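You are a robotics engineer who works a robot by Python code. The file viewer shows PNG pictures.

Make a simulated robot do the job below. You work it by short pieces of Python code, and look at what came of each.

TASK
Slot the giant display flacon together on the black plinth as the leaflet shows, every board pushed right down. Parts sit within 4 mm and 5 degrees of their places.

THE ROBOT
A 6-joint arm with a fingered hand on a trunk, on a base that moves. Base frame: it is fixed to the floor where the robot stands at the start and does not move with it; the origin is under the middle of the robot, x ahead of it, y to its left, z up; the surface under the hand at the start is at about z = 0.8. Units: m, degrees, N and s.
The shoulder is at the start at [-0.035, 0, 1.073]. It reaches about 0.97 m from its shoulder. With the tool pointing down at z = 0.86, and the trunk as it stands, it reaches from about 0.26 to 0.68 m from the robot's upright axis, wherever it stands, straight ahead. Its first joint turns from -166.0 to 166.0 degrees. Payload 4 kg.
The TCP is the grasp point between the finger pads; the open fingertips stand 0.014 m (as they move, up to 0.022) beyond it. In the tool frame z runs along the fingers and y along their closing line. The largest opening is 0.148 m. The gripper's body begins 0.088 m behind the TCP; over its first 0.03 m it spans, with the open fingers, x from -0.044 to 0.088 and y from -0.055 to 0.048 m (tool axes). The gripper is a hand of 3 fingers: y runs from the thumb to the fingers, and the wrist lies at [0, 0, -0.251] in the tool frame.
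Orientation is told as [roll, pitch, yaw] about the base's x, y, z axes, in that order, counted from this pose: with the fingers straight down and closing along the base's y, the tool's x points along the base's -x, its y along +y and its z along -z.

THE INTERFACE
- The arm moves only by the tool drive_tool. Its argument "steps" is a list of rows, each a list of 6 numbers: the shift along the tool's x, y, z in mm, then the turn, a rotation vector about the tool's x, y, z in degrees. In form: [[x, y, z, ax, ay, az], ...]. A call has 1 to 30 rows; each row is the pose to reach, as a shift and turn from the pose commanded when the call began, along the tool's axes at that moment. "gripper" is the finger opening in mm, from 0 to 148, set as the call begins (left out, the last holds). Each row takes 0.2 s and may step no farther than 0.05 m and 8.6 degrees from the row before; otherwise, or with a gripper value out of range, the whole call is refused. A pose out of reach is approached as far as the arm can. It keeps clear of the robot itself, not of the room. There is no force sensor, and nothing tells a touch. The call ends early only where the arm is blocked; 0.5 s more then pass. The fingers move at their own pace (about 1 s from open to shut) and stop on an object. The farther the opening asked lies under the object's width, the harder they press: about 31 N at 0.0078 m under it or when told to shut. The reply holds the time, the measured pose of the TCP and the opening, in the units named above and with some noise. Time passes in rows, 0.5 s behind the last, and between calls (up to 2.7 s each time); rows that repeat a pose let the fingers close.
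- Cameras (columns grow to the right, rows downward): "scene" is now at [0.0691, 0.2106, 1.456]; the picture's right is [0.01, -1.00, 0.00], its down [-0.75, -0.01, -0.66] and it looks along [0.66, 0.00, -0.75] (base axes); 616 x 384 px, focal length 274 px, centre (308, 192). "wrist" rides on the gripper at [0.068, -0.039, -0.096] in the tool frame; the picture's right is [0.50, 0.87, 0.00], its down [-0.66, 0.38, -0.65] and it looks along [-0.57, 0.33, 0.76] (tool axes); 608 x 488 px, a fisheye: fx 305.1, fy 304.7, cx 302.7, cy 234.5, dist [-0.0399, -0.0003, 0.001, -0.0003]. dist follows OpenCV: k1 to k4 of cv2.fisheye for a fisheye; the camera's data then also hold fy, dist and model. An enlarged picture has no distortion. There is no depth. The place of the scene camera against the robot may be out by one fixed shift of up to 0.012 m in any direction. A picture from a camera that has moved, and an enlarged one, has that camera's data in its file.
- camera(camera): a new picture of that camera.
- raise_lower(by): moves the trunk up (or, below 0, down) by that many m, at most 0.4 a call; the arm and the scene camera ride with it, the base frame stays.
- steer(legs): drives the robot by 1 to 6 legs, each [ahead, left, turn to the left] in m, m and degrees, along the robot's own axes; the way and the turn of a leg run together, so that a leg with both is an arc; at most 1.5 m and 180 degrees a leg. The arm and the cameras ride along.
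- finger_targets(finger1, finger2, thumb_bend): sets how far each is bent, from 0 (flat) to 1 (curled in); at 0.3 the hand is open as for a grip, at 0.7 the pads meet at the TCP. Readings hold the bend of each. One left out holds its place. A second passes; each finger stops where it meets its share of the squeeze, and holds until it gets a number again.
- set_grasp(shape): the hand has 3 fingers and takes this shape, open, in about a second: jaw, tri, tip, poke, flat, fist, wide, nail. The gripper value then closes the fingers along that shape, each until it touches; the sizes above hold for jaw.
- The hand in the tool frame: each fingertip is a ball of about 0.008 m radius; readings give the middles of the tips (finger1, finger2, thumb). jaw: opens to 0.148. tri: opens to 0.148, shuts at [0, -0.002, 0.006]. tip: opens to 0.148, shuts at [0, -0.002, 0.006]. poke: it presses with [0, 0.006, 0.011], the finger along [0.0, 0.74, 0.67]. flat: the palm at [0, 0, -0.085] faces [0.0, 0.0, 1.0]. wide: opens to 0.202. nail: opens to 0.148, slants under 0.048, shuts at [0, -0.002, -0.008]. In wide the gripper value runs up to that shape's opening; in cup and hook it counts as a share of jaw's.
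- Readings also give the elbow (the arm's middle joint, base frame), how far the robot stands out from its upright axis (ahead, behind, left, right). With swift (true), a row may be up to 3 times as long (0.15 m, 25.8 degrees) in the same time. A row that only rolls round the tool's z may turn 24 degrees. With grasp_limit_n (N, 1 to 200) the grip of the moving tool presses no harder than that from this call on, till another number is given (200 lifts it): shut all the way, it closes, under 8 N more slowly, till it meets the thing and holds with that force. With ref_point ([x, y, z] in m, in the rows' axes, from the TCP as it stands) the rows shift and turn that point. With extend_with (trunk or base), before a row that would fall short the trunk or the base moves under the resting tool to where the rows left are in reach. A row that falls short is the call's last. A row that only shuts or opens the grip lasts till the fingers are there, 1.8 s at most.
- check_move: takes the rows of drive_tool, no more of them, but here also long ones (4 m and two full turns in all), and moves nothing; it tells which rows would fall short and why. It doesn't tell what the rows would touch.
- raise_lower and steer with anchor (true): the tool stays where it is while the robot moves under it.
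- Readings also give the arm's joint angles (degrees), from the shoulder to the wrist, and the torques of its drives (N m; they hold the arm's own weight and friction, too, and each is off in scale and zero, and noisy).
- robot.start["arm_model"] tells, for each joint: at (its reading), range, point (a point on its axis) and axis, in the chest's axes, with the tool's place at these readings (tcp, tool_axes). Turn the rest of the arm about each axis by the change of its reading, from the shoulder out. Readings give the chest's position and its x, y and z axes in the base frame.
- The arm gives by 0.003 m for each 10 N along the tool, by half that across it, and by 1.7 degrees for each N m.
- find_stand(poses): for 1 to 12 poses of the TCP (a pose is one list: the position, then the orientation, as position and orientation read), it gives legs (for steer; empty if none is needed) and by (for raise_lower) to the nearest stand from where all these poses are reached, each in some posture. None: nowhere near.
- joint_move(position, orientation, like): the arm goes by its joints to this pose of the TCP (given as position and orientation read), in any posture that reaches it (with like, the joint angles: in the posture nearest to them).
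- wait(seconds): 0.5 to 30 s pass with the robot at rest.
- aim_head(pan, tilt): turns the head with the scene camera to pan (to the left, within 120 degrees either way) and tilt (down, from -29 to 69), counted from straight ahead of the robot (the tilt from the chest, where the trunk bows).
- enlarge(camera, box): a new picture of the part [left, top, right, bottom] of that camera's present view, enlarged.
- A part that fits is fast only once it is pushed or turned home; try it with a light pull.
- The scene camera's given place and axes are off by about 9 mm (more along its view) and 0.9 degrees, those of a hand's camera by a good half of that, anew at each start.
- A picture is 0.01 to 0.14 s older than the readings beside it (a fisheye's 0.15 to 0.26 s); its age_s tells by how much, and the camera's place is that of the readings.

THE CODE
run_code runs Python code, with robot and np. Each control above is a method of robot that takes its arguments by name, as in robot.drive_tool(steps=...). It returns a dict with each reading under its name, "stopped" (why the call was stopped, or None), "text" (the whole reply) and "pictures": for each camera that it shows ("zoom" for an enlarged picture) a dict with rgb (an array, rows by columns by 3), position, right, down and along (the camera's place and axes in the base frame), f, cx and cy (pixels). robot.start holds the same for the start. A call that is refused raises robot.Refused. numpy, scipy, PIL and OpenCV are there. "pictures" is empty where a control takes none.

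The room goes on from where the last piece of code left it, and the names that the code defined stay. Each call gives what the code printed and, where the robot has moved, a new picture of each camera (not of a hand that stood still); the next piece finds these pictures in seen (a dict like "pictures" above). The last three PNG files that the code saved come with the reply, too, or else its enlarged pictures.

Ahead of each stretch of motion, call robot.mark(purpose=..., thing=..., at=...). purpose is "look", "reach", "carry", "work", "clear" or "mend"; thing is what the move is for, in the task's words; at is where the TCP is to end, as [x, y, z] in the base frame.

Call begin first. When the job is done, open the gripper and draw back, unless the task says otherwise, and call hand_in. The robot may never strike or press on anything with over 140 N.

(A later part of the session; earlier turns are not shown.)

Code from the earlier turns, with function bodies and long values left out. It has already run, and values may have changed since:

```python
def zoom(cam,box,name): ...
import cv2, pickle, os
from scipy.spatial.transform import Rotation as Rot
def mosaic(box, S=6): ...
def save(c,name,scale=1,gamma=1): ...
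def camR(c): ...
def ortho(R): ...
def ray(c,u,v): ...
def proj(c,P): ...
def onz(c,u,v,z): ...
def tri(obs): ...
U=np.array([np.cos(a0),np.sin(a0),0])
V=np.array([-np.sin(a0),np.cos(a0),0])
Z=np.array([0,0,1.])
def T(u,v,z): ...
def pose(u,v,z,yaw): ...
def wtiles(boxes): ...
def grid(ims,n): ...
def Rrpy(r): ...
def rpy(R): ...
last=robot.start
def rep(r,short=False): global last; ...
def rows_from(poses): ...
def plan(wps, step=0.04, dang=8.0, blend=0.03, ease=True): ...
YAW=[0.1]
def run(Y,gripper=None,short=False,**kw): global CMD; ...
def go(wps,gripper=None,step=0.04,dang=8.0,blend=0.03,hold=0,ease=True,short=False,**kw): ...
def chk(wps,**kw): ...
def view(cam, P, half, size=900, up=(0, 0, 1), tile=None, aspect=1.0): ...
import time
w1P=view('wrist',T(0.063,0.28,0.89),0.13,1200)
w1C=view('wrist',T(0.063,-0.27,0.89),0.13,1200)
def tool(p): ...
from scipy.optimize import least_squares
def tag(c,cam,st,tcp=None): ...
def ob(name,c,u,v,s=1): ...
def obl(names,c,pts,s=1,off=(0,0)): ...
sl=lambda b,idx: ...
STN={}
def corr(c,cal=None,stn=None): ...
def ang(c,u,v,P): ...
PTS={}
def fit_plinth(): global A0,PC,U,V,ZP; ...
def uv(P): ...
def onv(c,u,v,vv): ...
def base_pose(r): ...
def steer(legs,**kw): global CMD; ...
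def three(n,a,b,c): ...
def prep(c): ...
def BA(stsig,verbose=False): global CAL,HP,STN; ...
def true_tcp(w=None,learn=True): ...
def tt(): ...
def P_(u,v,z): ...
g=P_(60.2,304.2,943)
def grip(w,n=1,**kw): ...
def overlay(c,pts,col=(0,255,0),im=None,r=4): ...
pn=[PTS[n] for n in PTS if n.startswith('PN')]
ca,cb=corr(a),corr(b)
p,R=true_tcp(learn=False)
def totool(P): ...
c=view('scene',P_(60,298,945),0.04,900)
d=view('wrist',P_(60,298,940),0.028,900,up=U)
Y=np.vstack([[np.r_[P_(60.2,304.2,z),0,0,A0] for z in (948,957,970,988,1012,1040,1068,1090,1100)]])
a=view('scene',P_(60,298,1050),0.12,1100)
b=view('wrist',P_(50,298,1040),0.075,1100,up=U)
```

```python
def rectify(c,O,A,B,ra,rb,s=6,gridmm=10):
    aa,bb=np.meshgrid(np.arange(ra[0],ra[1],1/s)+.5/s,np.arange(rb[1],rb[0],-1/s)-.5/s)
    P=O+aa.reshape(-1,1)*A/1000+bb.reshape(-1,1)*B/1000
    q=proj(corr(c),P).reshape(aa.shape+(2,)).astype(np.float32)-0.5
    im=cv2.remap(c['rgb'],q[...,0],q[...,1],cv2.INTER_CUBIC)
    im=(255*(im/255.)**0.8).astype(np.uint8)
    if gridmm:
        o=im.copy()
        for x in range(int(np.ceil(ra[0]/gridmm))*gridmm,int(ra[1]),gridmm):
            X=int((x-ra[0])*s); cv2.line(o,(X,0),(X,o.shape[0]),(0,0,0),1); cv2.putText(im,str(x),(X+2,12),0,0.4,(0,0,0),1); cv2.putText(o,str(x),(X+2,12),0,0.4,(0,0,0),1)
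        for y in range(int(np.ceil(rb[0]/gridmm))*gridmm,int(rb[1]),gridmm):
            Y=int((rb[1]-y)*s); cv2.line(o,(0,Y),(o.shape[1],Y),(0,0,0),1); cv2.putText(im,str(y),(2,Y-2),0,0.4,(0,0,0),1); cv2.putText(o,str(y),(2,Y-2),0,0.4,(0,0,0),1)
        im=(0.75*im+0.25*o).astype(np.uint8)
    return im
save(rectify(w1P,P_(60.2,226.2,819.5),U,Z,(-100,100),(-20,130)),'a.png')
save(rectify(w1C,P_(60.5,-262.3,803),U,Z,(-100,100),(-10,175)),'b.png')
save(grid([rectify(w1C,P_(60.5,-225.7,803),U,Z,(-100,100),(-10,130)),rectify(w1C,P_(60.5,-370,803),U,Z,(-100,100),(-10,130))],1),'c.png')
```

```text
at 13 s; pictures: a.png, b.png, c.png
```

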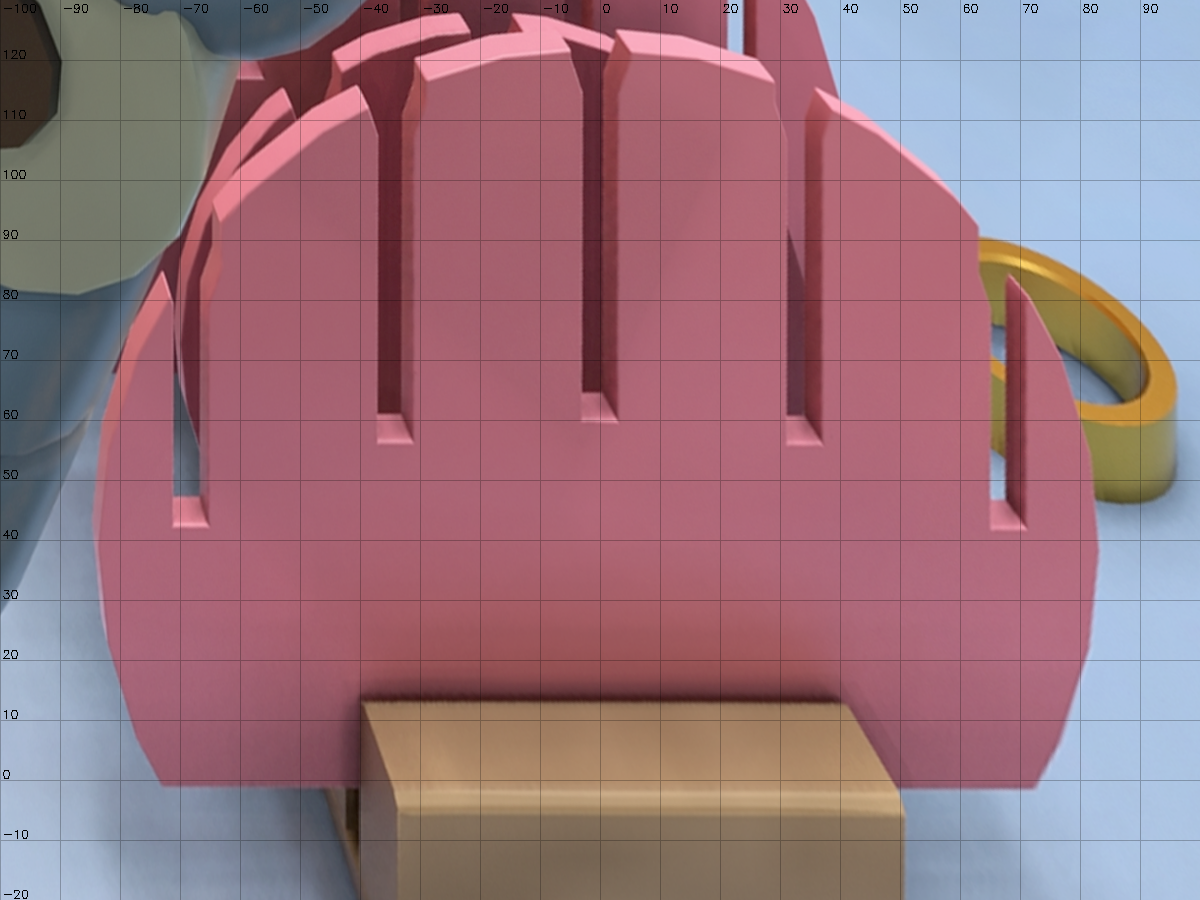

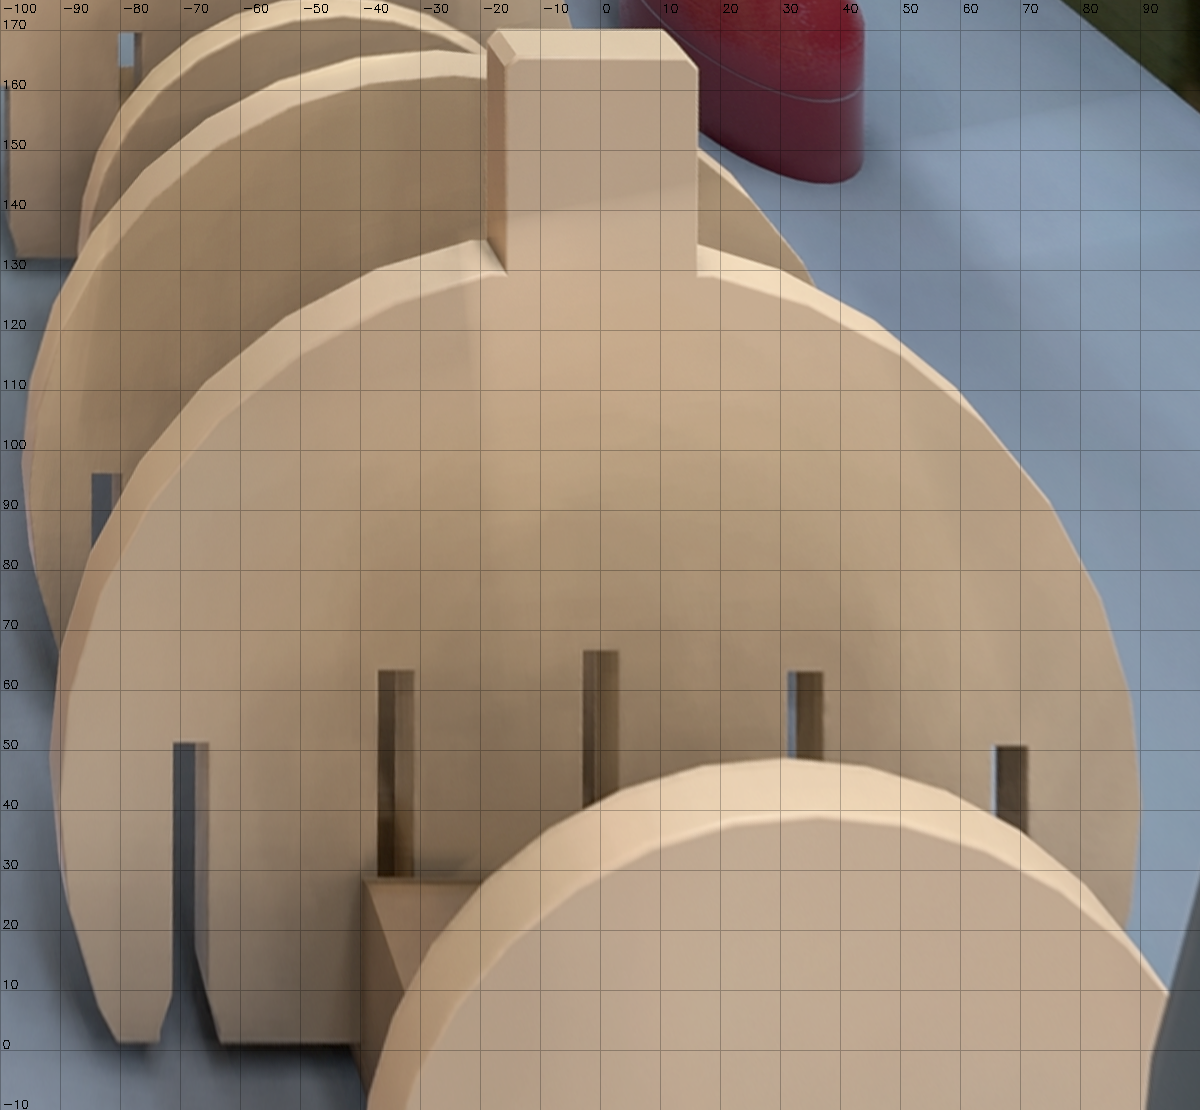

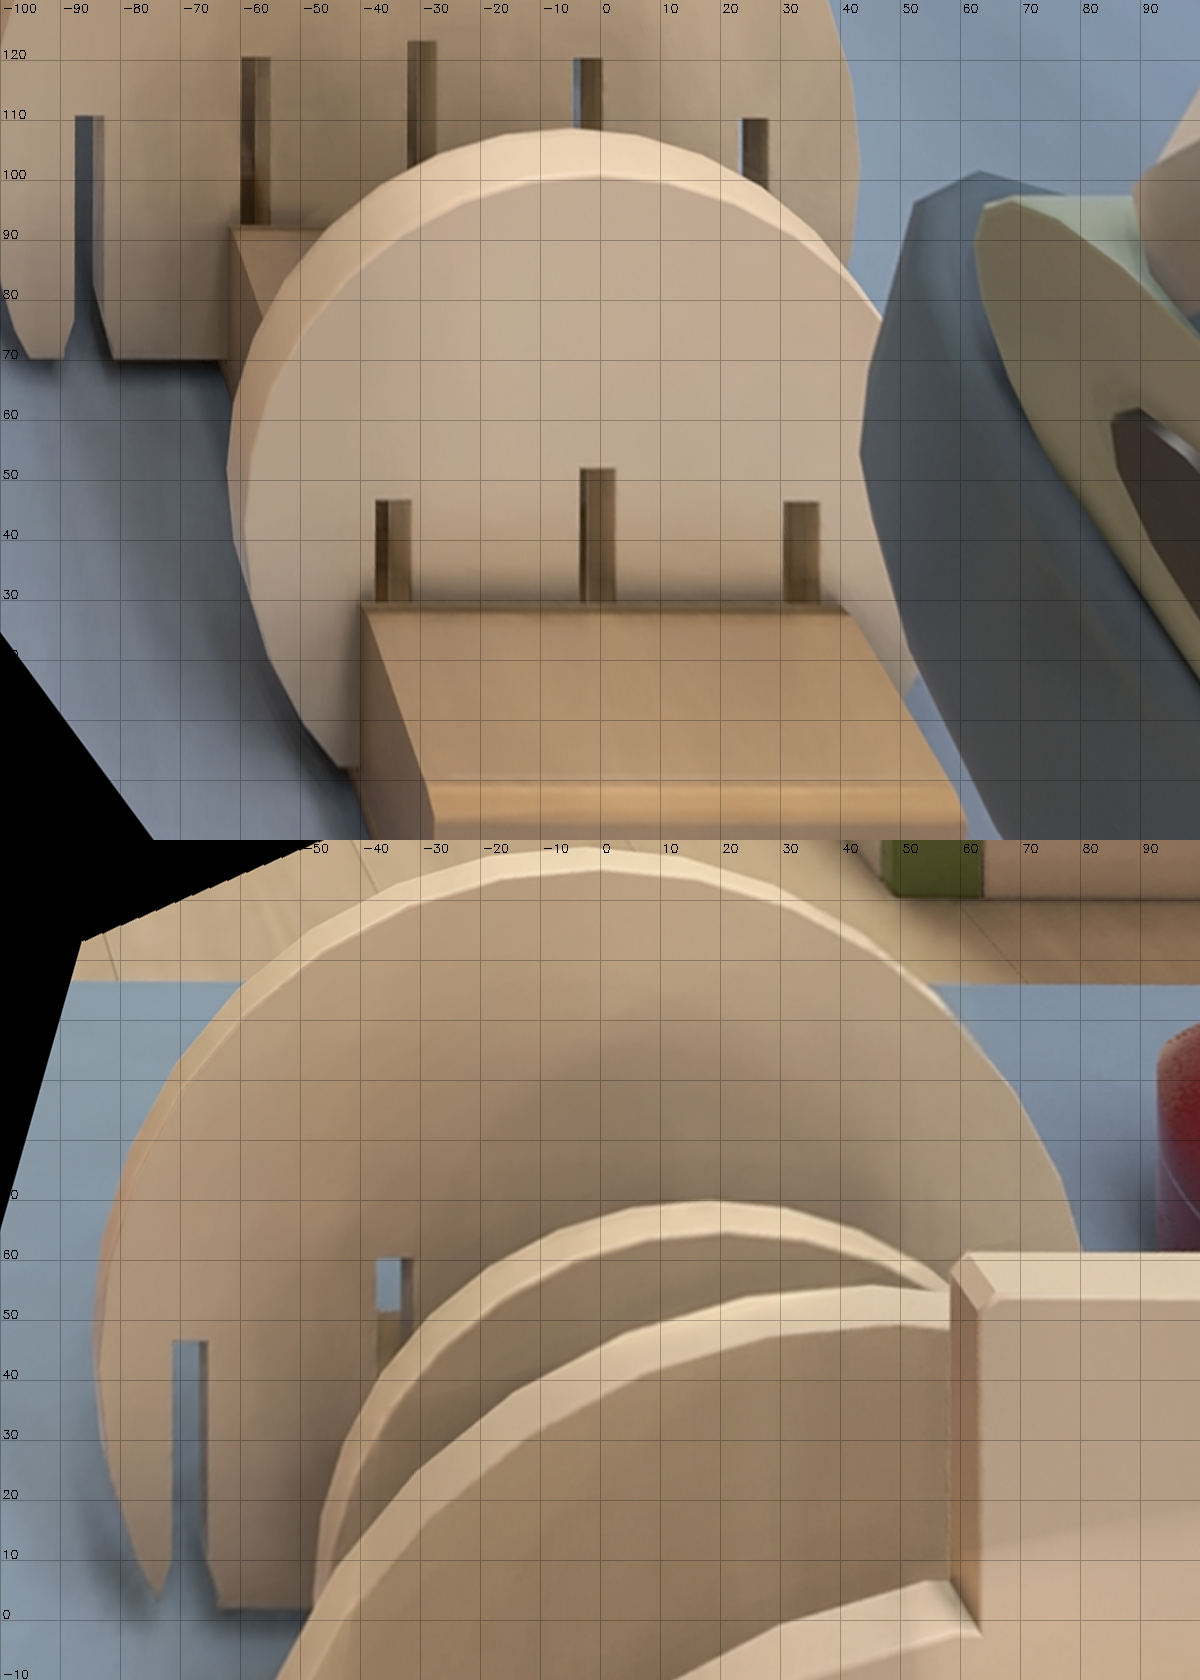

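```python
from scipy.ndimage import map_coordinates
from scipy.optimize import minimize
def outline(kind):
    col,sz=kind[0],kind[1]; d={'N':0,'M':34,'S':68}[sz]; r=np.sqrt(90**2-d**2)
    an=np.radians(np.arange(-45,90.1,11.25)); C=np.c_[r*np.cos(an),40+r*np.sin(an)]
    x0=np.interp(0,C[:,1],C[:,0]); C=np.vstack([[x0,0],C[C[:,1]>0]])
    up=C[C[:,1]>=40][::-1]; top=lambda a:np.interp(a,up[:,0],up[:,1])
    slots=[0,34,68] if sz!='S' else [0,34]
    hx=lambda a:(40+np.sqrt(90**2-a*a-d*d))/2
    if col=='P':
        pts=[(0,-14),(TABW-TABC[0],-14),(TABW,-14+TABC[1]),(TABW,0)]+[tuple(c) for c in C if c[1]<=40]
        seq=[tuple(c) for c in C if c[1]>40]
        for s in slots[::-1]:
            if s==0 and sz=='N':
                pts+=[c for c in seq if c[0]>16]+[(16,top(16)),(16,162),(14,164),(5,164),(3,156),(3,hx(0)-.5),(0,hx(0)-.5)]; break
            t=top(s); pts+=[c for c in seq if c[0]>s+5]; seq=[c for c in seq if c[0]<s-5]
            # mouth: chamfer from half width 3 at 8 mm under the rim to 5 at the rim
            aa=np.linspace(3,5,41); hh=t-8+(aa-3)*4; k=np.argmax(hh>=top(s+aa)) if np.any(hh>=top(s+aa)) else 40
            pts+=[(s+aa[k],top(s+aa[k])),(s+3,t-8),(s+3,hx(s)-.5)]
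            pts+=[(0,hx(0)-.5)] if s==0 else [(s-3,hx(s)-.5),(s-3,t-8),(s-5,t),(s-5,top(s-5))]
    else:
        pts=[(0,hx(0)+.5),(3,hx(0)+.5),(3,8),(5,0)]
        for s in slots[1:]: pts+=[(s-5,0),(s-3,8),(s-3,hx(s)+.5),(s+3,hx(s)+.5),(s+3,8),(min(s+5,x0-0.2),0)]
        pts+=[tuple(c) for c in C if sz!='N' or c[0]>16 ]
        if sz=='N': pts+=[(16,top(16)),(16,162),(14,164),(0,164)]
    H=np.array(pts,float); H[np.abs(H)<1e-6]=0
    return np.vstack([H,(H[1:-1]*[-1,1])[::-1]])
TABW=24.5;TABC=(2,4)
def mk(kind,ds=1.5):
    O=outline(kind); S=[];Tn=[]
    for p,q in zip(O,np.roll(O,-1,0)):
        L=np.linalg.norm(q-p)
        if L<0.8: continue
        n=max(1,int(L/ds)); t=(q-p)/L
        for s in (np.arange(n)+.5)/n: S.append(p+(q-p)*s);Tn.append(t)
    mask=np.zeros((200*5,200*5),np.uint8); cv2.fillPoly(mask,[np.round(((O+[100,20])*5-.5)*16).astype(np.int32)],1,shift=4)
    return dict(kind=kind,O=O,S=np.array(S),T=np.array(Tn),mask=mask)
MOD={k:mk(k) for k in('PN','PM','PS','CN','CM','CS')}
HT_=2.45
# board pose: (origin, R) with columns: along, normal, up ; origin = middle of the bottom edge
def inside(m,a,h):
    i=np.clip(((h+20)*5).astype(int),0,999); j=np.clip(((a+100)*5).astype(int),0,999); return m['mask'][i,j]>0
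def hidden_by(m,pose,P,campos):
    o,R=pose; q=(P-o)@R*1000; c=(campos-o)@R*1000; hid=np.zeros(len(P),bool)
    for y in (-HT_,0,HT_):
        t=(y-q[:,1])/(c[1]-q[:,1]+1e-12); X=q+(c-q)*t[:,None]
        hid|=(t>0)&(t<1)&inside(m,X[:,0],X[:,2])
    return hid
def samples(m,pose,c,others=()):
    o,R=pose; cl=(c['position']-o)@R*1000; S,Tn=m['S'],m['T']; nrm=np.c_[Tn[:,1],-Tn[:,0]]; out=[];tt_=[]
    for y in(-HT_,HT_):
        Q=np.c_[S[:,0],np.full(len(S),y),S[:,1]]; front=(cl[1]-y)*y>0
        if front: vis=np.ones(len(S),bool)
        else:
            vis=((cl[[0,2]]-S)*nrm).sum(1)>0
            Qo=Q+np.c_[nrm[:,0],np.zeros(len(S)),nrm[:,1]]*0.35
            if abs(cl[1])>HT_: vis&=~hidden_by(m,(np.zeros(3),np.eye(3)),Qo/1000-np.array([0,np.sign(y)*1e-5,0]),cl/1000)
            else:
                for s in np.arange(3,150,2.):
                    d=(cl-Qo);d/=np.linalg.norm(d,axis=1)[:,None];X=Qo+d*s; vis&=~inside(m,X[:,0],X[:,2])
        for mo,po in others: vis&=~hidden_by(mo,po,o+Q@R.T/1000,c['position'])
        out.append(Q[vis]);tt_.append(np.c_[Tn[:,0],np.zeros(len(S)),Tn[:,1]][vis])
    return np.vstack(out)/1000,np.vstack(tt_)
def edgemaps(c):
    if 'E' in c: return c['E']
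    im=cv2.GaussianBlur(np.sqrt(c['rgb'].astype(np.float32))*16,(0,0),1.3)
    gx=cv2.Sobel(im,cv2.CV_32F,1,0)/8; gy=cv2.Sobel(im,cv2.CV_32F,0,1)/8
    xx,xy,yy=(gx*gx).sum(2),(gx*gy).sum(2),(gy*gy).sum(2); g=np.sqrt(xx+yy); an=0.5*np.arctan2(2*xy,xx-yy)
    H,W=g.shape; X,Y=np.meshgrid(np.arange(W,dtype=np.float32),np.arange(H,dtype=np.float32)); dx,dy=np.cos(an),np.sin(an)
    nms=(g>=cv2.remap(g,X+dx,Y+dy,cv2.INTER_LINEAR))&(g>=cv2.remap(g,X-dx,Y-dy,cv2.INTER_LINEAR))
    s=nms*g**2/(g**2+1.3**2)*(g>0.6); E={}
    base=[(s*np.exp(-0.5*(((an-k*np.pi/18+np.pi/2)%np.pi-np.pi/2)/0.16)**2)).astype(np.float32) for k in range(18)]
    for sg in(9,4,1.5): E[sg]=np.array([cv2.GaussianBlur(b_,(0,0),sg)*sg*2.5 for b_ in base]).astype(np.float16)
    c['E']=E; return E
def pj(cc,P):
    q=(P-cc['position'])@cc['Rm']; return np.c_[cc['cx']+cc['f']*q[:,0]/q[:,2],cc['cy']+cc['f']*q[:,1]/q[:,2]]
def cc_(c):
    o=corr(c); o['Rm']=ortho(camR(o)); return o
def look(E,k,p):
    H,W=E.shape[1:]; x=p[:,0]-.5;y=p[:,1]-.5; ok=(x>0)&(x<W-1)&(y>0)&(y<H-1)
    x=np.clip(x,0,W-1.001);y=np.clip(y,0,H-1.001);i=y.astype(int);j=x.astype(int);fy=y-i;fx=x-j
    return ok*((E[k,i,j]*(1-fx)+E[k,i,j+1]*fx)*(1-fy)+(E[k,i+1,j]*(1-fx)+E[k,i+1,j+1]*fx)*fy)
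def apply6(pose,x,piv):
    o,R=pose; dR=Rot.from_rotvec(np.radians(x[3:])).as_matrix(); pv=np.array(piv)/1000
    return o+R@(x[:3]/1000+pv-dR@pv),R@dR
def fit_board(kind,pose,views,sig=(2,3,1.5,2.5,1,1.5),piv=(0,0,110),others=(),starts=14,seed=0,quiet=False):
    m=MOD[kind]; sig=np.array(sig,float); cs=[cc_(c) for c in views]; Es=[edgemaps(c) for c in views]; rng=np.random.default_rng(seed)
    def setup(ps):
        D=[]
        for c in cs:
            Q,Tn=samples(m,ps,c,others); P=ps[0]+Q@ps[1].T; p=pj(c,P); d=pj(c,P+Tn@ps[1].T*1e-3)-p
            k=np.round((np.arctan2(d[:,1],d[:,0])+np.pi/2)/(np.pi/18)).astype(int)%18
            w=np.minimum(1,np.linalg.norm(d,axis=1)/np.percentile(np.linalg.norm(d,axis=1),70)); D.append((Q,k,w))
        return D
    def cost(z,D,sg):
        ps=apply6(pose,z*sig,piv); s=0
        for c,E,(Q,k,w) in zip(cs,Es,D): s+=(w*np.minimum(look(E[sg],k,pj(c,ps[0]+Q@ps[1].T)),1.2)).sum()
        return -s+1.0*(z@z)
    D=setup(pose); Zs=np.vstack([np.zeros(6),rng.normal(size=(1500,6))]); sc=[cost(z,D,9) for z in Zs]; res=[]
    for z in np.vstack([Zs[:1],Zs[np.argsort(sc)[:starts]]]):
        for sg in(9,4): z=minimize(cost,z,args=(D,sg),method='BFGS',options=dict(eps=0.01,maxiter=25)).x
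        res.append((cost(z,D,4),z))
    res.sort(key=lambda t:t[0]); best=[]
    for f_,z in res[:4]:
        D=setup(apply6(pose,z*sig,piv)); so=minimize(cost,z,args=(D,1.5),method='BFGS',options=dict(eps=0.003,maxiter=60)); best.append((so.fun,so.x))
    best.sort(key=lambda t:t[0]); z=best[0][1]; ps=apply6(pose,z*sig,piv)
    if not quiet: print('fit',kind,'score',[round(-b_[0]) for b_ in best],'of',sum(round(d[2].sum()) for d in D),'change',np.round(z*sig,2))
    return ps
def draw(c,items,others=(),col=(0,255,0),gamma=0.8):
    im=(255*(c['rgb']/255.)**gamma).astype(np.uint8); cc=cc_(c)
    for kind,ps in items:
        Q,_=samples(MOD[kind],ps,cc,others)
        for p in pj(cc,ps[0]+Q@ps[1].T):
            if np.all(np.abs(p)<5000): cv2.circle(im,(int((p[0]-.5)*16),int((p[1]-.5)*16)),20,col,-1,cv2.LINE_AA,4)
    return im
def bpose(u,v,z,along): return (P_(u,v,z),np.array([along,np.cross(Z,along),Z]).T)
def rel(tcp,ps): return (tcp[1].T@(ps[0]-tcp[0]),tcp[1].T@ps[1])
def absp(tcp,rl): return (tcp[0]+tcp[1]@rl[0],tcp[1]@rl[1])
def show(ps,name=''):
    o,R=ps; print(name,'origin uvz',uv(o),'up leans (u,v deg)',np.round(np.degrees([R[:,2]@U,R[:,2]@V]),2),'yaw',round(np.degrees(np.arctan2(R[:,0]@V,R[:,0]@U)),2))
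tcp=true_tcp(learn=False)
t0=time.time()
ps=fit_board('PN',bpose(60,301,818.3+158.6,U),[a,b],sig=(1.5,3,1.5,2.5,1,2),piv=(0,0,120)); print(time.time()-t0)
show(ps); HELD=rel(tcp,ps); print(HELD)
save(draw(a,[('PN',ps)]),'a.png');save(draw(b,[('PN',ps)]),'b.png')
```

```text
fit PN score [743, 743, 741, 739] of 1537 change [ 0.45 -3.32  1.71  3.37  0.08  0.04]
19.77363133430481
 origin uvz [ 60.3 304.7 978.8] up leans (u,v deg) [ 0.08 -3.37] yaw 0.04
(array([-0.0002,  0.0001,  0.1238]), array([[-1.    ,  0.0032, -0.0031],
       [ 0.0034,  0.9982, -0.0591],
       [ 0.0029, -0.0591, -0.9982]]))
at 13 s; pictures: a.png, b.png
```

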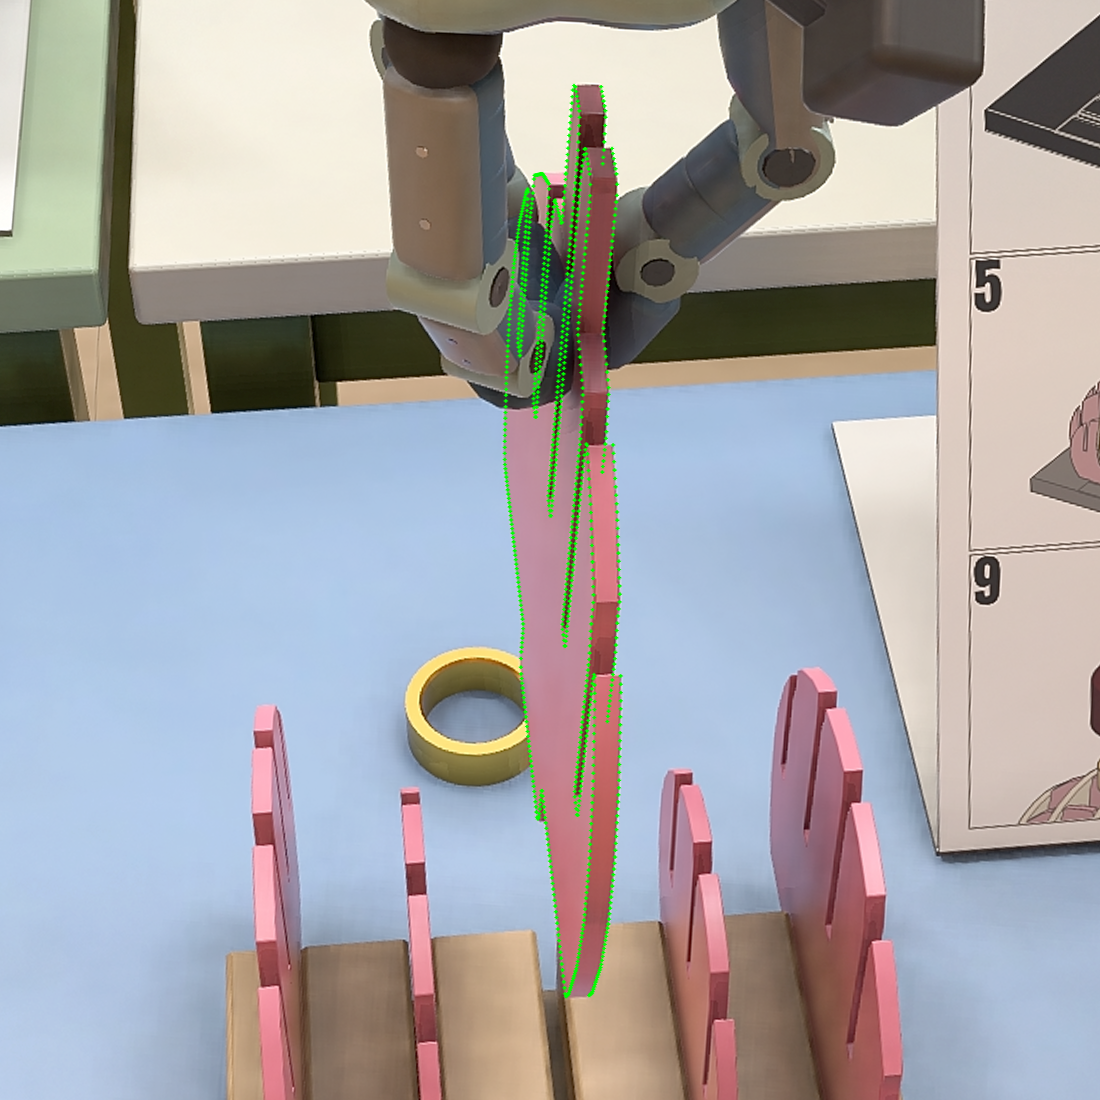

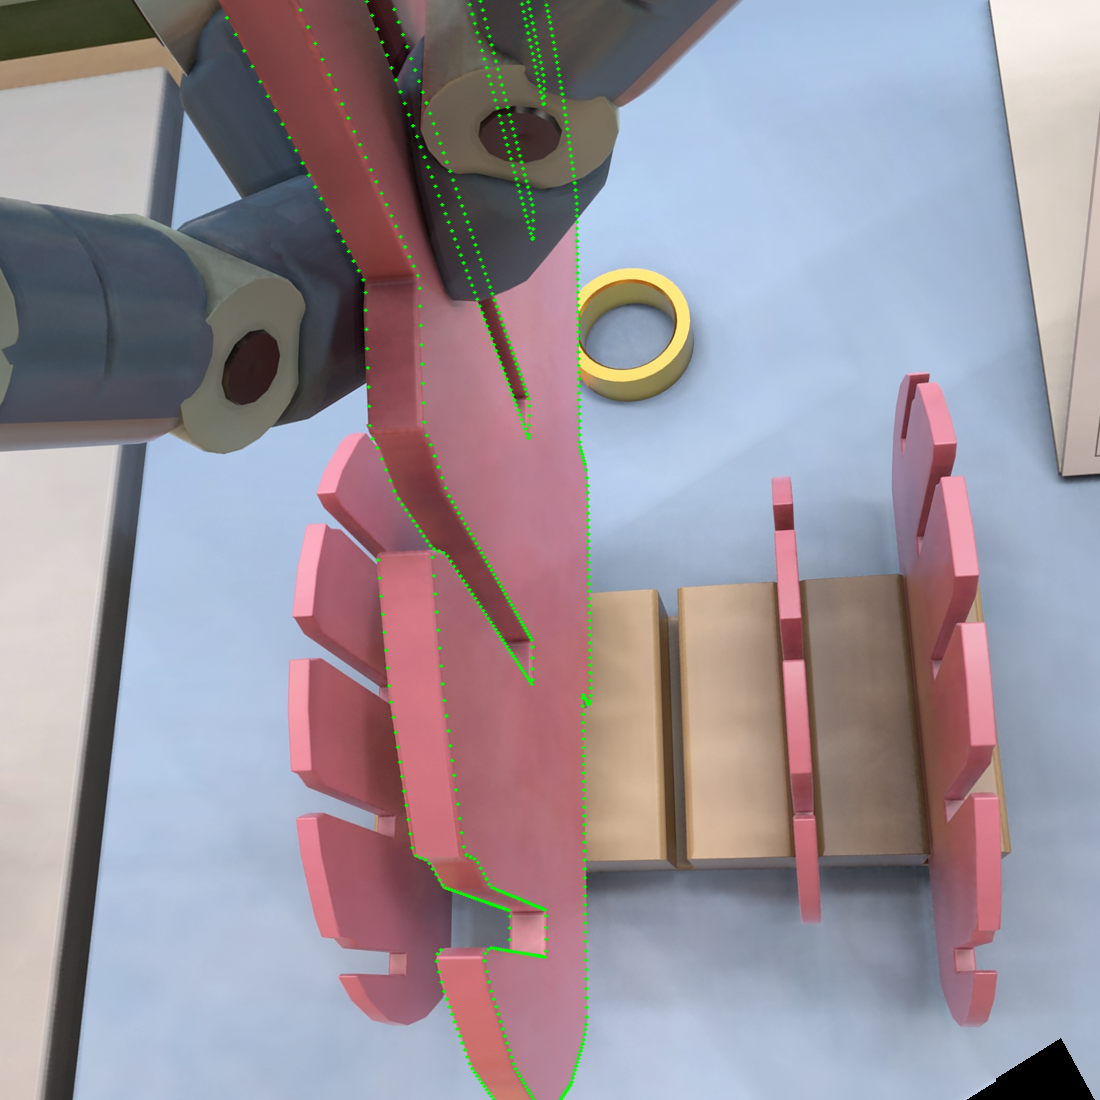

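```python
ZB=820.4
def tcp_for(ps,held=None):
    held=HELD if held is None else held
    R=ps[1]@held[1].T; return ps[0]-R@held[0],R
def wpt(tc,yaw_near=None):
    e=rpy(tc[1]); y=YAW[0] if yaw_near is None else yaw_near; e[2]=y+((e[2]-y+180)%360-180); return (tc[0],e)
hov=wpt(tcp_for(bpose(0,0,ZB+24,-V)),-80); print(uv(hov[0]),hov[1])
wp=[(P_(15,110,1100),[hov[1][0]*.8,hov[1][1]*.8,-62]),(hov[0]+0.055*Z,hov[1]),hov]
chk(wp)
robot.mark(purpose='carry',thing='pink neck board',at=list(map(float,hov[0])))
r=go(wp,step=0.03,blend=0.05); tcp=tt()
def look2(kind,others=(),sh=0.12,wh=0.085,sig=(1.5,1.5,1.5,1.2,1,1.2),hs=70,hw=60):
    global a,b,HELD,ps,tcp
    tcp=true_tcp(learn=False); ps0=absp(tcp,HELD); ctr=lambda h:ps0[0]+ps0[1][:,2]*h/1000
    a=view('scene',ctr(hs),sh,1100); b=view('wrist',ctr(hw),wh,1100,up=-tcp[1][:,0])
    a['st']=SST; b['st']=None
    ps=fit_board(kind,ps0,[a,b],sig=sig,piv=(0,0,110),others=others); show(ps,kind); HELD=rel(tcp,ps)
    return ps
def goldpts(): return [P_((3-i)*34+s,v,ZB+.2) for i in range(1,6) for s in(5.55,-5.55) for v in(23.9,-23.9)]+[P_(u,v,ZB-.3) for u in(-99.7,99.7) for v in(-99.7,99.7)]
def out2(kind,others=()):
    save(overlay(a,goldpts(),(0,255,255),draw(a,[(kind,ps)],others)),'a.png');save(overlay(b,goldpts(),(0,255,255),draw(b,[(kind,ps)],others)),'b.png')
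SST='s2'
look2('PN',hs=50,hw=30,wh=0.11); out2('PN')
```

```text
[  7.2   0.6 968. ] [ -3.3874  -0.1791 -79.6609]
every row is in reach
fingertips at the last pose, as now bent (base frame): [[0.483, 0.289, 0.965], [0.485, 0.279, 0.965], [0.474, 0.282, 0.966]]
t 16.3 stopped None pos [0.4784, 0.2831, 0.9894] ori [-3.1, -0.4, -79.7] | cmd [0.4838 0.2846 0.968 ] [ -3.39  -0.18 -79.66] d(mm) [-5.4 -1.5 21.4]
  grip 0.0085 bend [0.71, 0.71, 0.67] tips [[0.0042, 0.0034, 0.0049], [-0.0051, 0.0031, 0.0045], [0.0005, -0.0063, 0.0017]]
  q [6.3, 16.7, 0.0, 96.0, -0.3, 60.7, -16.5] tau [-1.64, 7.87, -0.98, 6.15, 0.42, -3.45, 0.08] base [0.0203, 0.3391, -0.1] chest [-0.0457, 0.3397, 1.077]
true tcp uvz [  3.5  -0.1 989.4] rpy [ -3.06  -0.42 -79.63] | minus cmd (u,v,z mm) [-3.7 -0.7 21.4] [-0.18 -0.36  0.03]
fit PN score [127, 121, 121, 119] of 1605 change [-4.74  3.99  1.43  2.74  0.85  2.17]
PN origin uvz [  6.2   5.3 867.4] up leans (u,v deg) [-3.05 -0.66] yaw -87.77
at 16 s; pictures: scene, wrist, a.png, b.png
```

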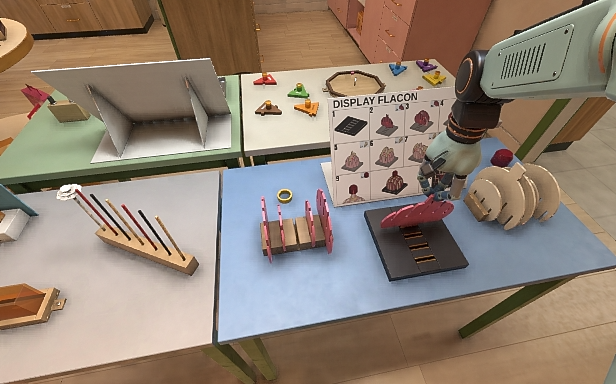

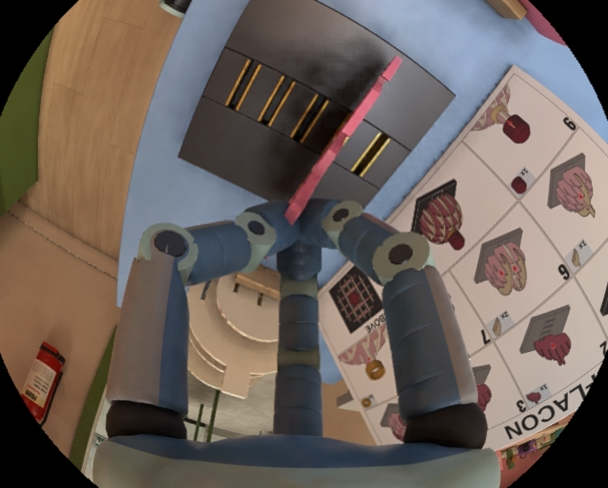

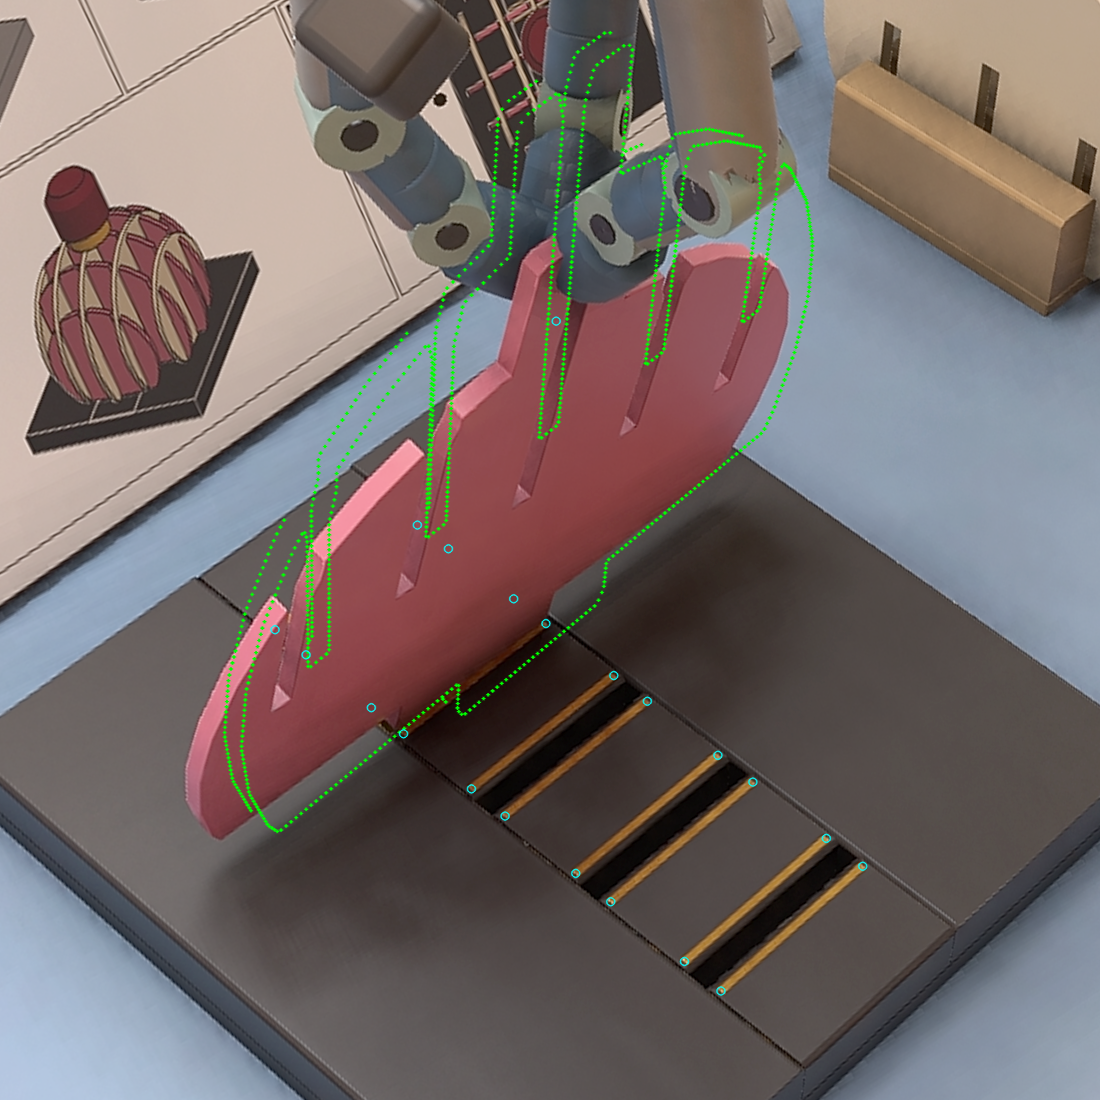

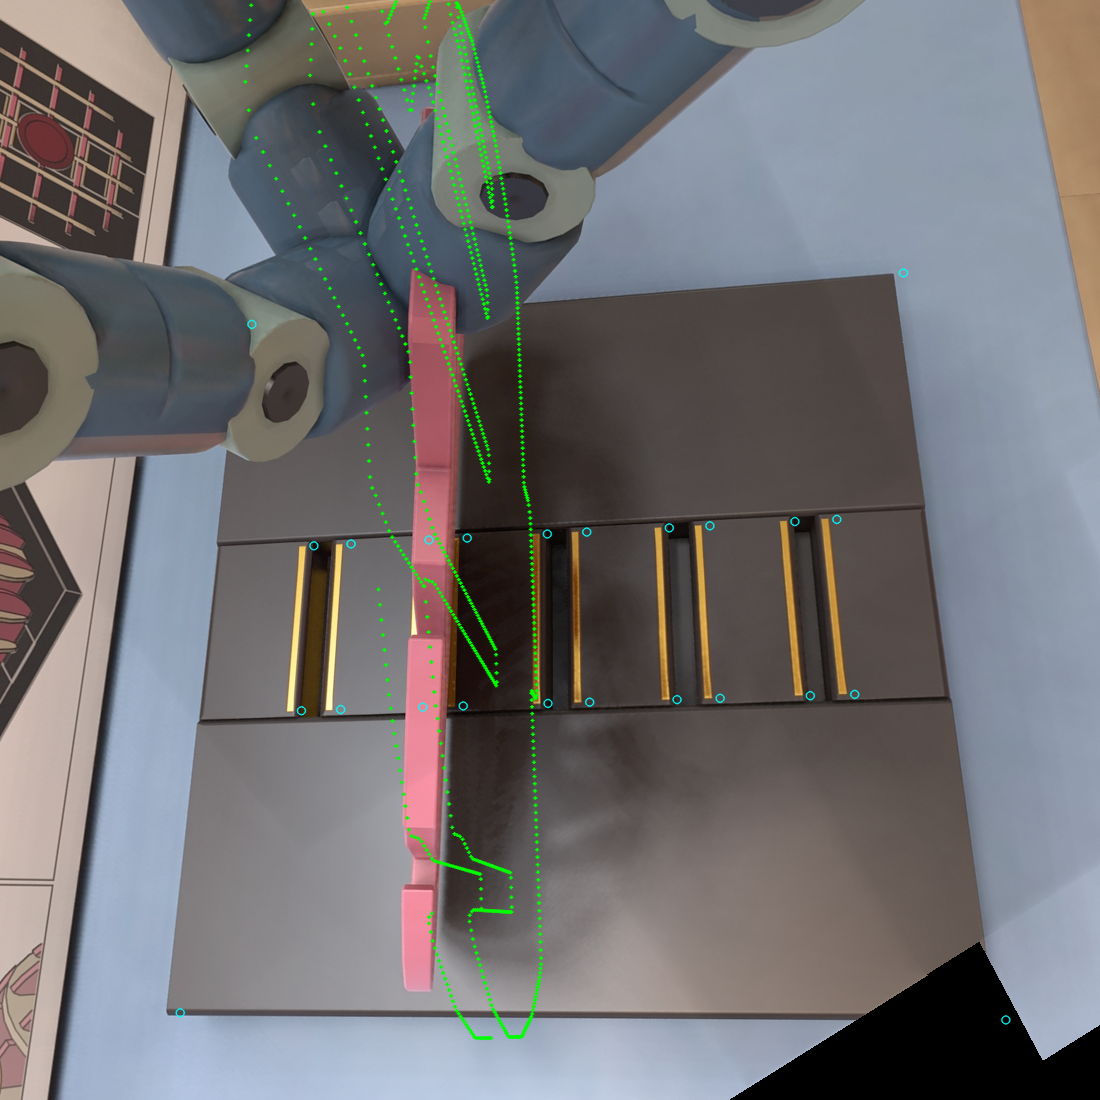

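```python
o,R=bpose(33,0,ZB+10,-V); R=Rot.from_rotvec(-V*np.radians(12)).as_matrix()@R
show((o,R))
ps=fit_board('PN',(o,R),[a,b],sig=(3,3,3,2,2,2),piv=(0,0,60),starts=20); show(ps)
def inboard(ps):
    p,R=true_tcp(learn=False); return np.round((p+np.array(last['fingertips'])@R.T-ps[0])@ps[1]*1000,1)
print(inboard(ps)); print('tab bottom',uv(ps[0]+ps[1]@[0.022,0,-0.014]),uv(ps[0]+ps[1]@[-0.022,0,-0.014]),'top',uv(ps[0]+ps[1]@[0,0,0.164]))
out2('PN')
c=view('scene',tcp[0],0.04,900); d=view('wrist',tcp[0]-0.005*Z,0.03,900,up=-tcp[1][:,0]); e=view('scene',P_(34,0,825),0.04,900)
save(grid([c,d,e],3),'c.png',gamma=0.6)
print(last['text'])
```

```text
origin uvz [ 33.   -0.  830.4] up leans (u,v deg) [-11.91  -0.  ] yaw -90.0
fit PN score [774, 773, 773, 773] of 1628 change [ 2.66 -1.76 -0.87  0.9  -0.36 -1.36]
 origin uvz [ 32.4  -3.  829.4] up leans (u,v deg) [-12.79   0.37] yaw -91.4
[[ -6.3   9.4 156.8]
 [  3.    9.4 157.3]
 [ -2.4   1.  162.6]]
tab bottom [ 35.  -25.1 815.8] [ 36.   18.9 815.7] top [ -4.2  -2.  989.2]
t: 16.3
position: [0.4784, 0.2831, 0.9894]
orientation: [-3.1, -0.4, -79.7]
gripper_width: 0.0085
shape: jaw
bend: [0.71, 0.71, 0.67]
fingertips: [[0.0042, 0.0034, 0.0049], [-0.0051, 0.0031, 0.0045], [0.0005, -0.0063, 0.0017]]
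joint angles: [6.3, 16.7, 0.0, 96.0, -0.3, 60.7, -16.5]
joint torques: [-1.64, 7.87, -0.98, 6.15, 0.42, -3.45, 0.08]
elbow: [0.1884, 0.3254, 1.3925]
joints allow a turn about the tool's z of: [190.0, -150.0]
trunk travel left (down, up): [-0.225, 0.092]
robot x, y, heading: [0.0203, 0.3391, -0.1]
stands out: [0.519, 0.305, 0.335, 0.26]
chest position: [-0.0457, 0.3397, 1.077]
chest axes: [[0.9863, -0.0016, -0.165], [0.0015, 1.0, -0.0004], [0.165, 0.0001, 0.9863]]
head pan, tilt: [0.4, 49.0]
at 16 s; pictures: a.png, b.png
```

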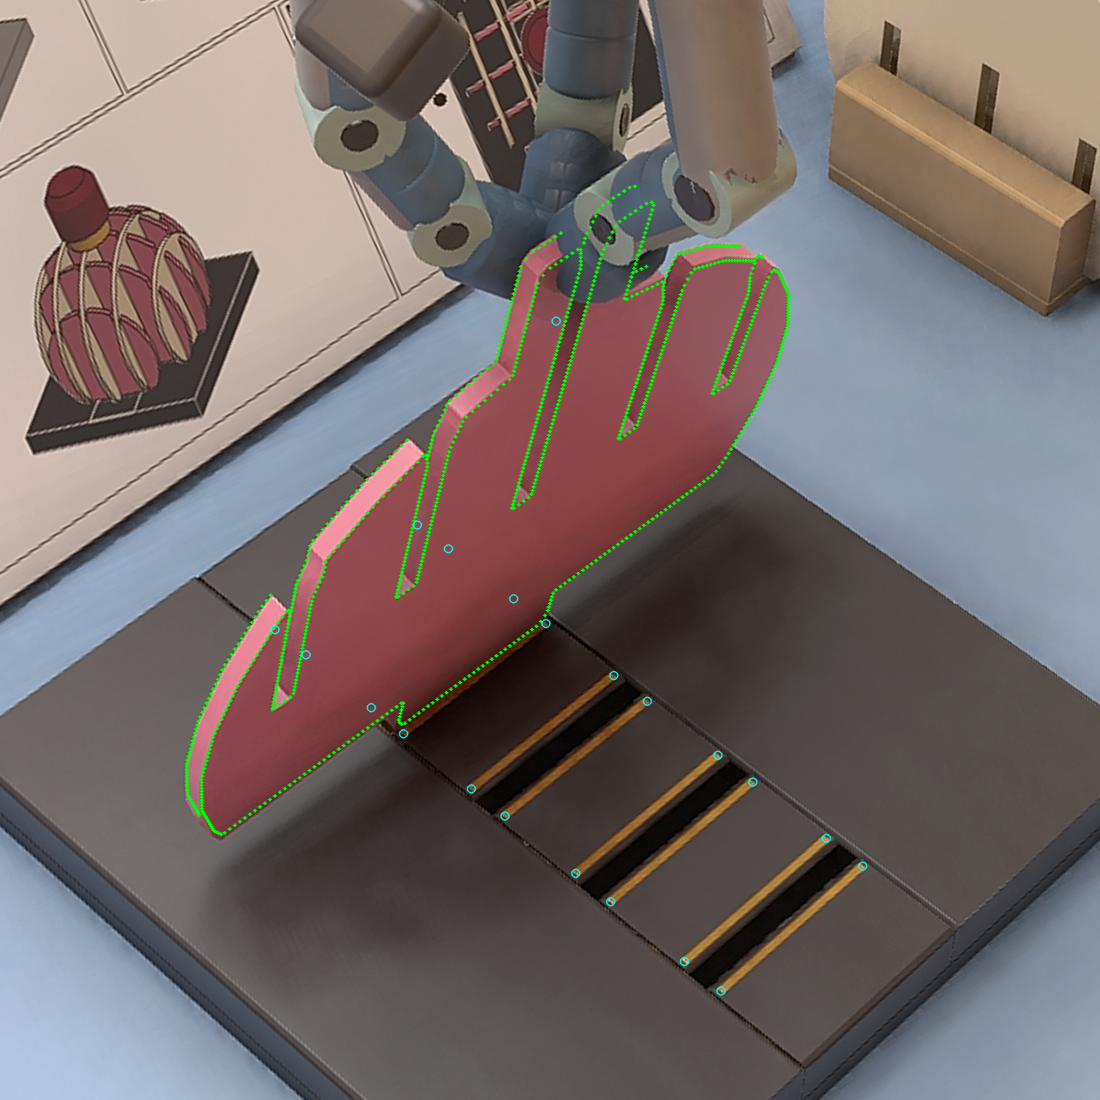

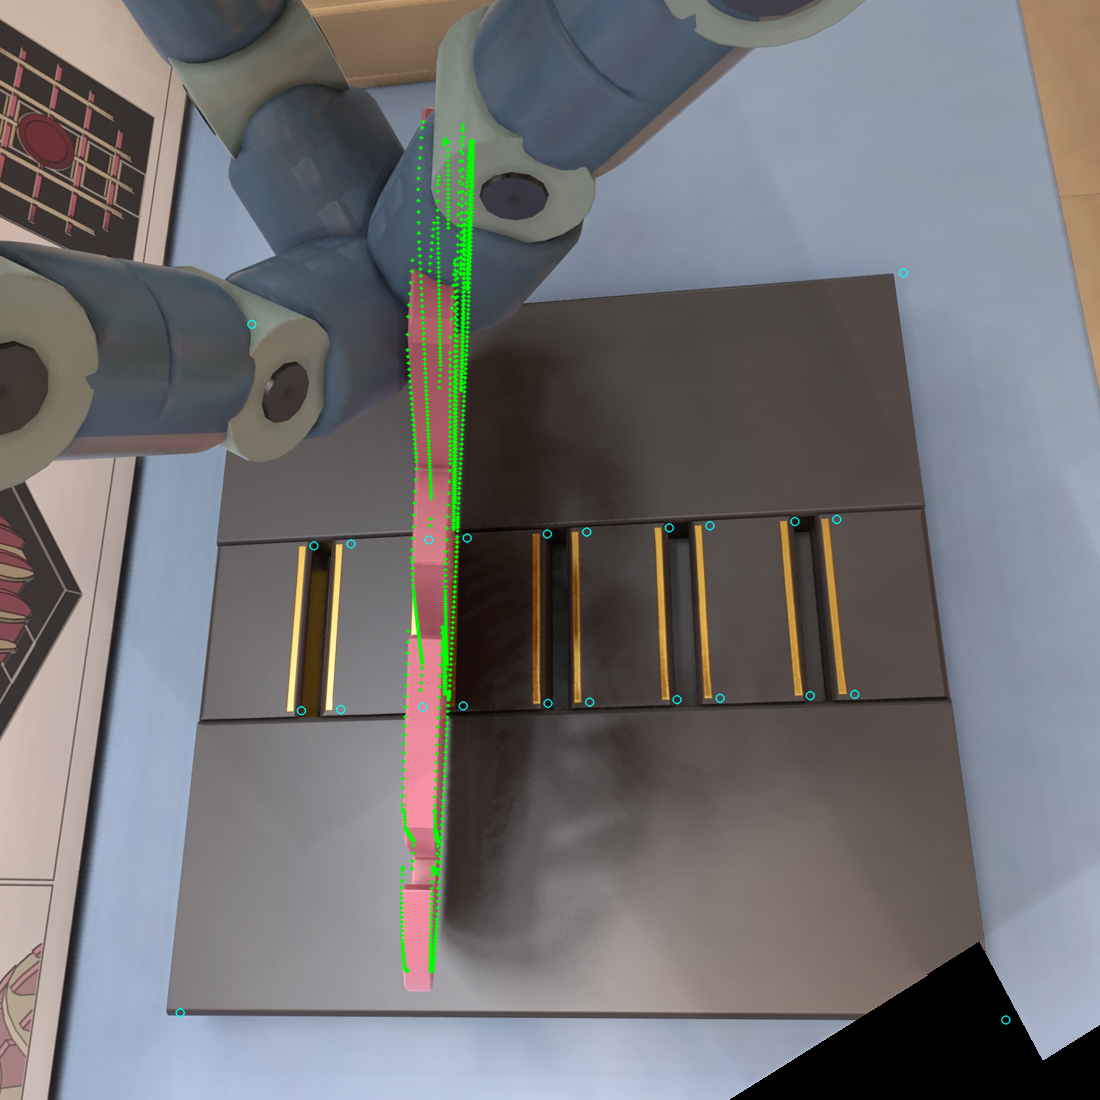

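```python
save(c,'a.png',gamma=0.6);save(e,'b.png',gamma=0.5)
w3=b; w3['st']='w3'
g3=dict(g1fR=(303,547),g1fL=(290,711),g1nR=(339,545),g1nL=(329,710),g3fR=(537,535),g3fL=(537,703),g3nR=(575,532),g3nL=(578,702),g4fR=(658,528),g4fL=(666,699),g4nR=(698,526),g4nL=(708,698),g5fR=(784,521),g5fL=(799,695),g5nR=(825,519),g5nL=(843,694),Bfr=(893,275),Bbl=(168,1013))
def register(c,pts,sig=(3,3,3,.5,.5,.5)):
    STN[c['st']]=np.zeros(6)
    def f(x):
        cc=corr(c,stn={c['st']:x}); return np.r_[np.concatenate([(proj(cc,P)[0]-p)/1.0 for P,p in pts]),x/sig]
    so=least_squares(f,np.zeros(6),loss='soft_l1'); STN[c['st']]=so.x; print('register',so.x,'rms px',np.sqrt(np.mean(so.fun[:-6]**2)))
register(w3,[(PTS[n],np.array(p)) for n,p in g3.items()])
print('shift in u,v',STN['w3'][:3]@U,STN['w3'][:3]@V)
ps=fit_board('PN',ps,[a,b],sig=(2,2,2,1,1,1),piv=(0,0,60)); show(ps)
print(inboard(ps)); print('tab bottom',uv(ps[0]+ps[1]@[0.022,0,-0.014]),uv(ps[0]+ps[1]@[-0.022,0,-0.014]),'top',uv(ps[0]+ps[1]@[0,0,0.164]))
save(d,'c.png',gamma=0.6)
```

```text
register [-1.5302  0.5651 -0.0641 -0.2051  0.2875 -0.1167] rms px 0.5504134700746388
shift in u,v -1.4011995976848215 0.8351144583179493
fit PN score [828, 828, 828, 828] of 1608 change [-3.53 -2.41  6.26 -0.09  0.12  0.32]
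 origin uvz [ 28.6   0.7 834.9] up leans (u,v deg) [-12.71   0.25] yaw -91.06
[[ -2.9  11.7 150.6]
 [  6.4  11.6 151.1]
 [  0.9   3.3 156.3]]
tab bottom [ 31.3 -21.4 821.3] [ 32.2  22.6 821.3] top [ -7.7   1.4 994.8]
at 16 s; pictures: a.png, b.png, c.png
```

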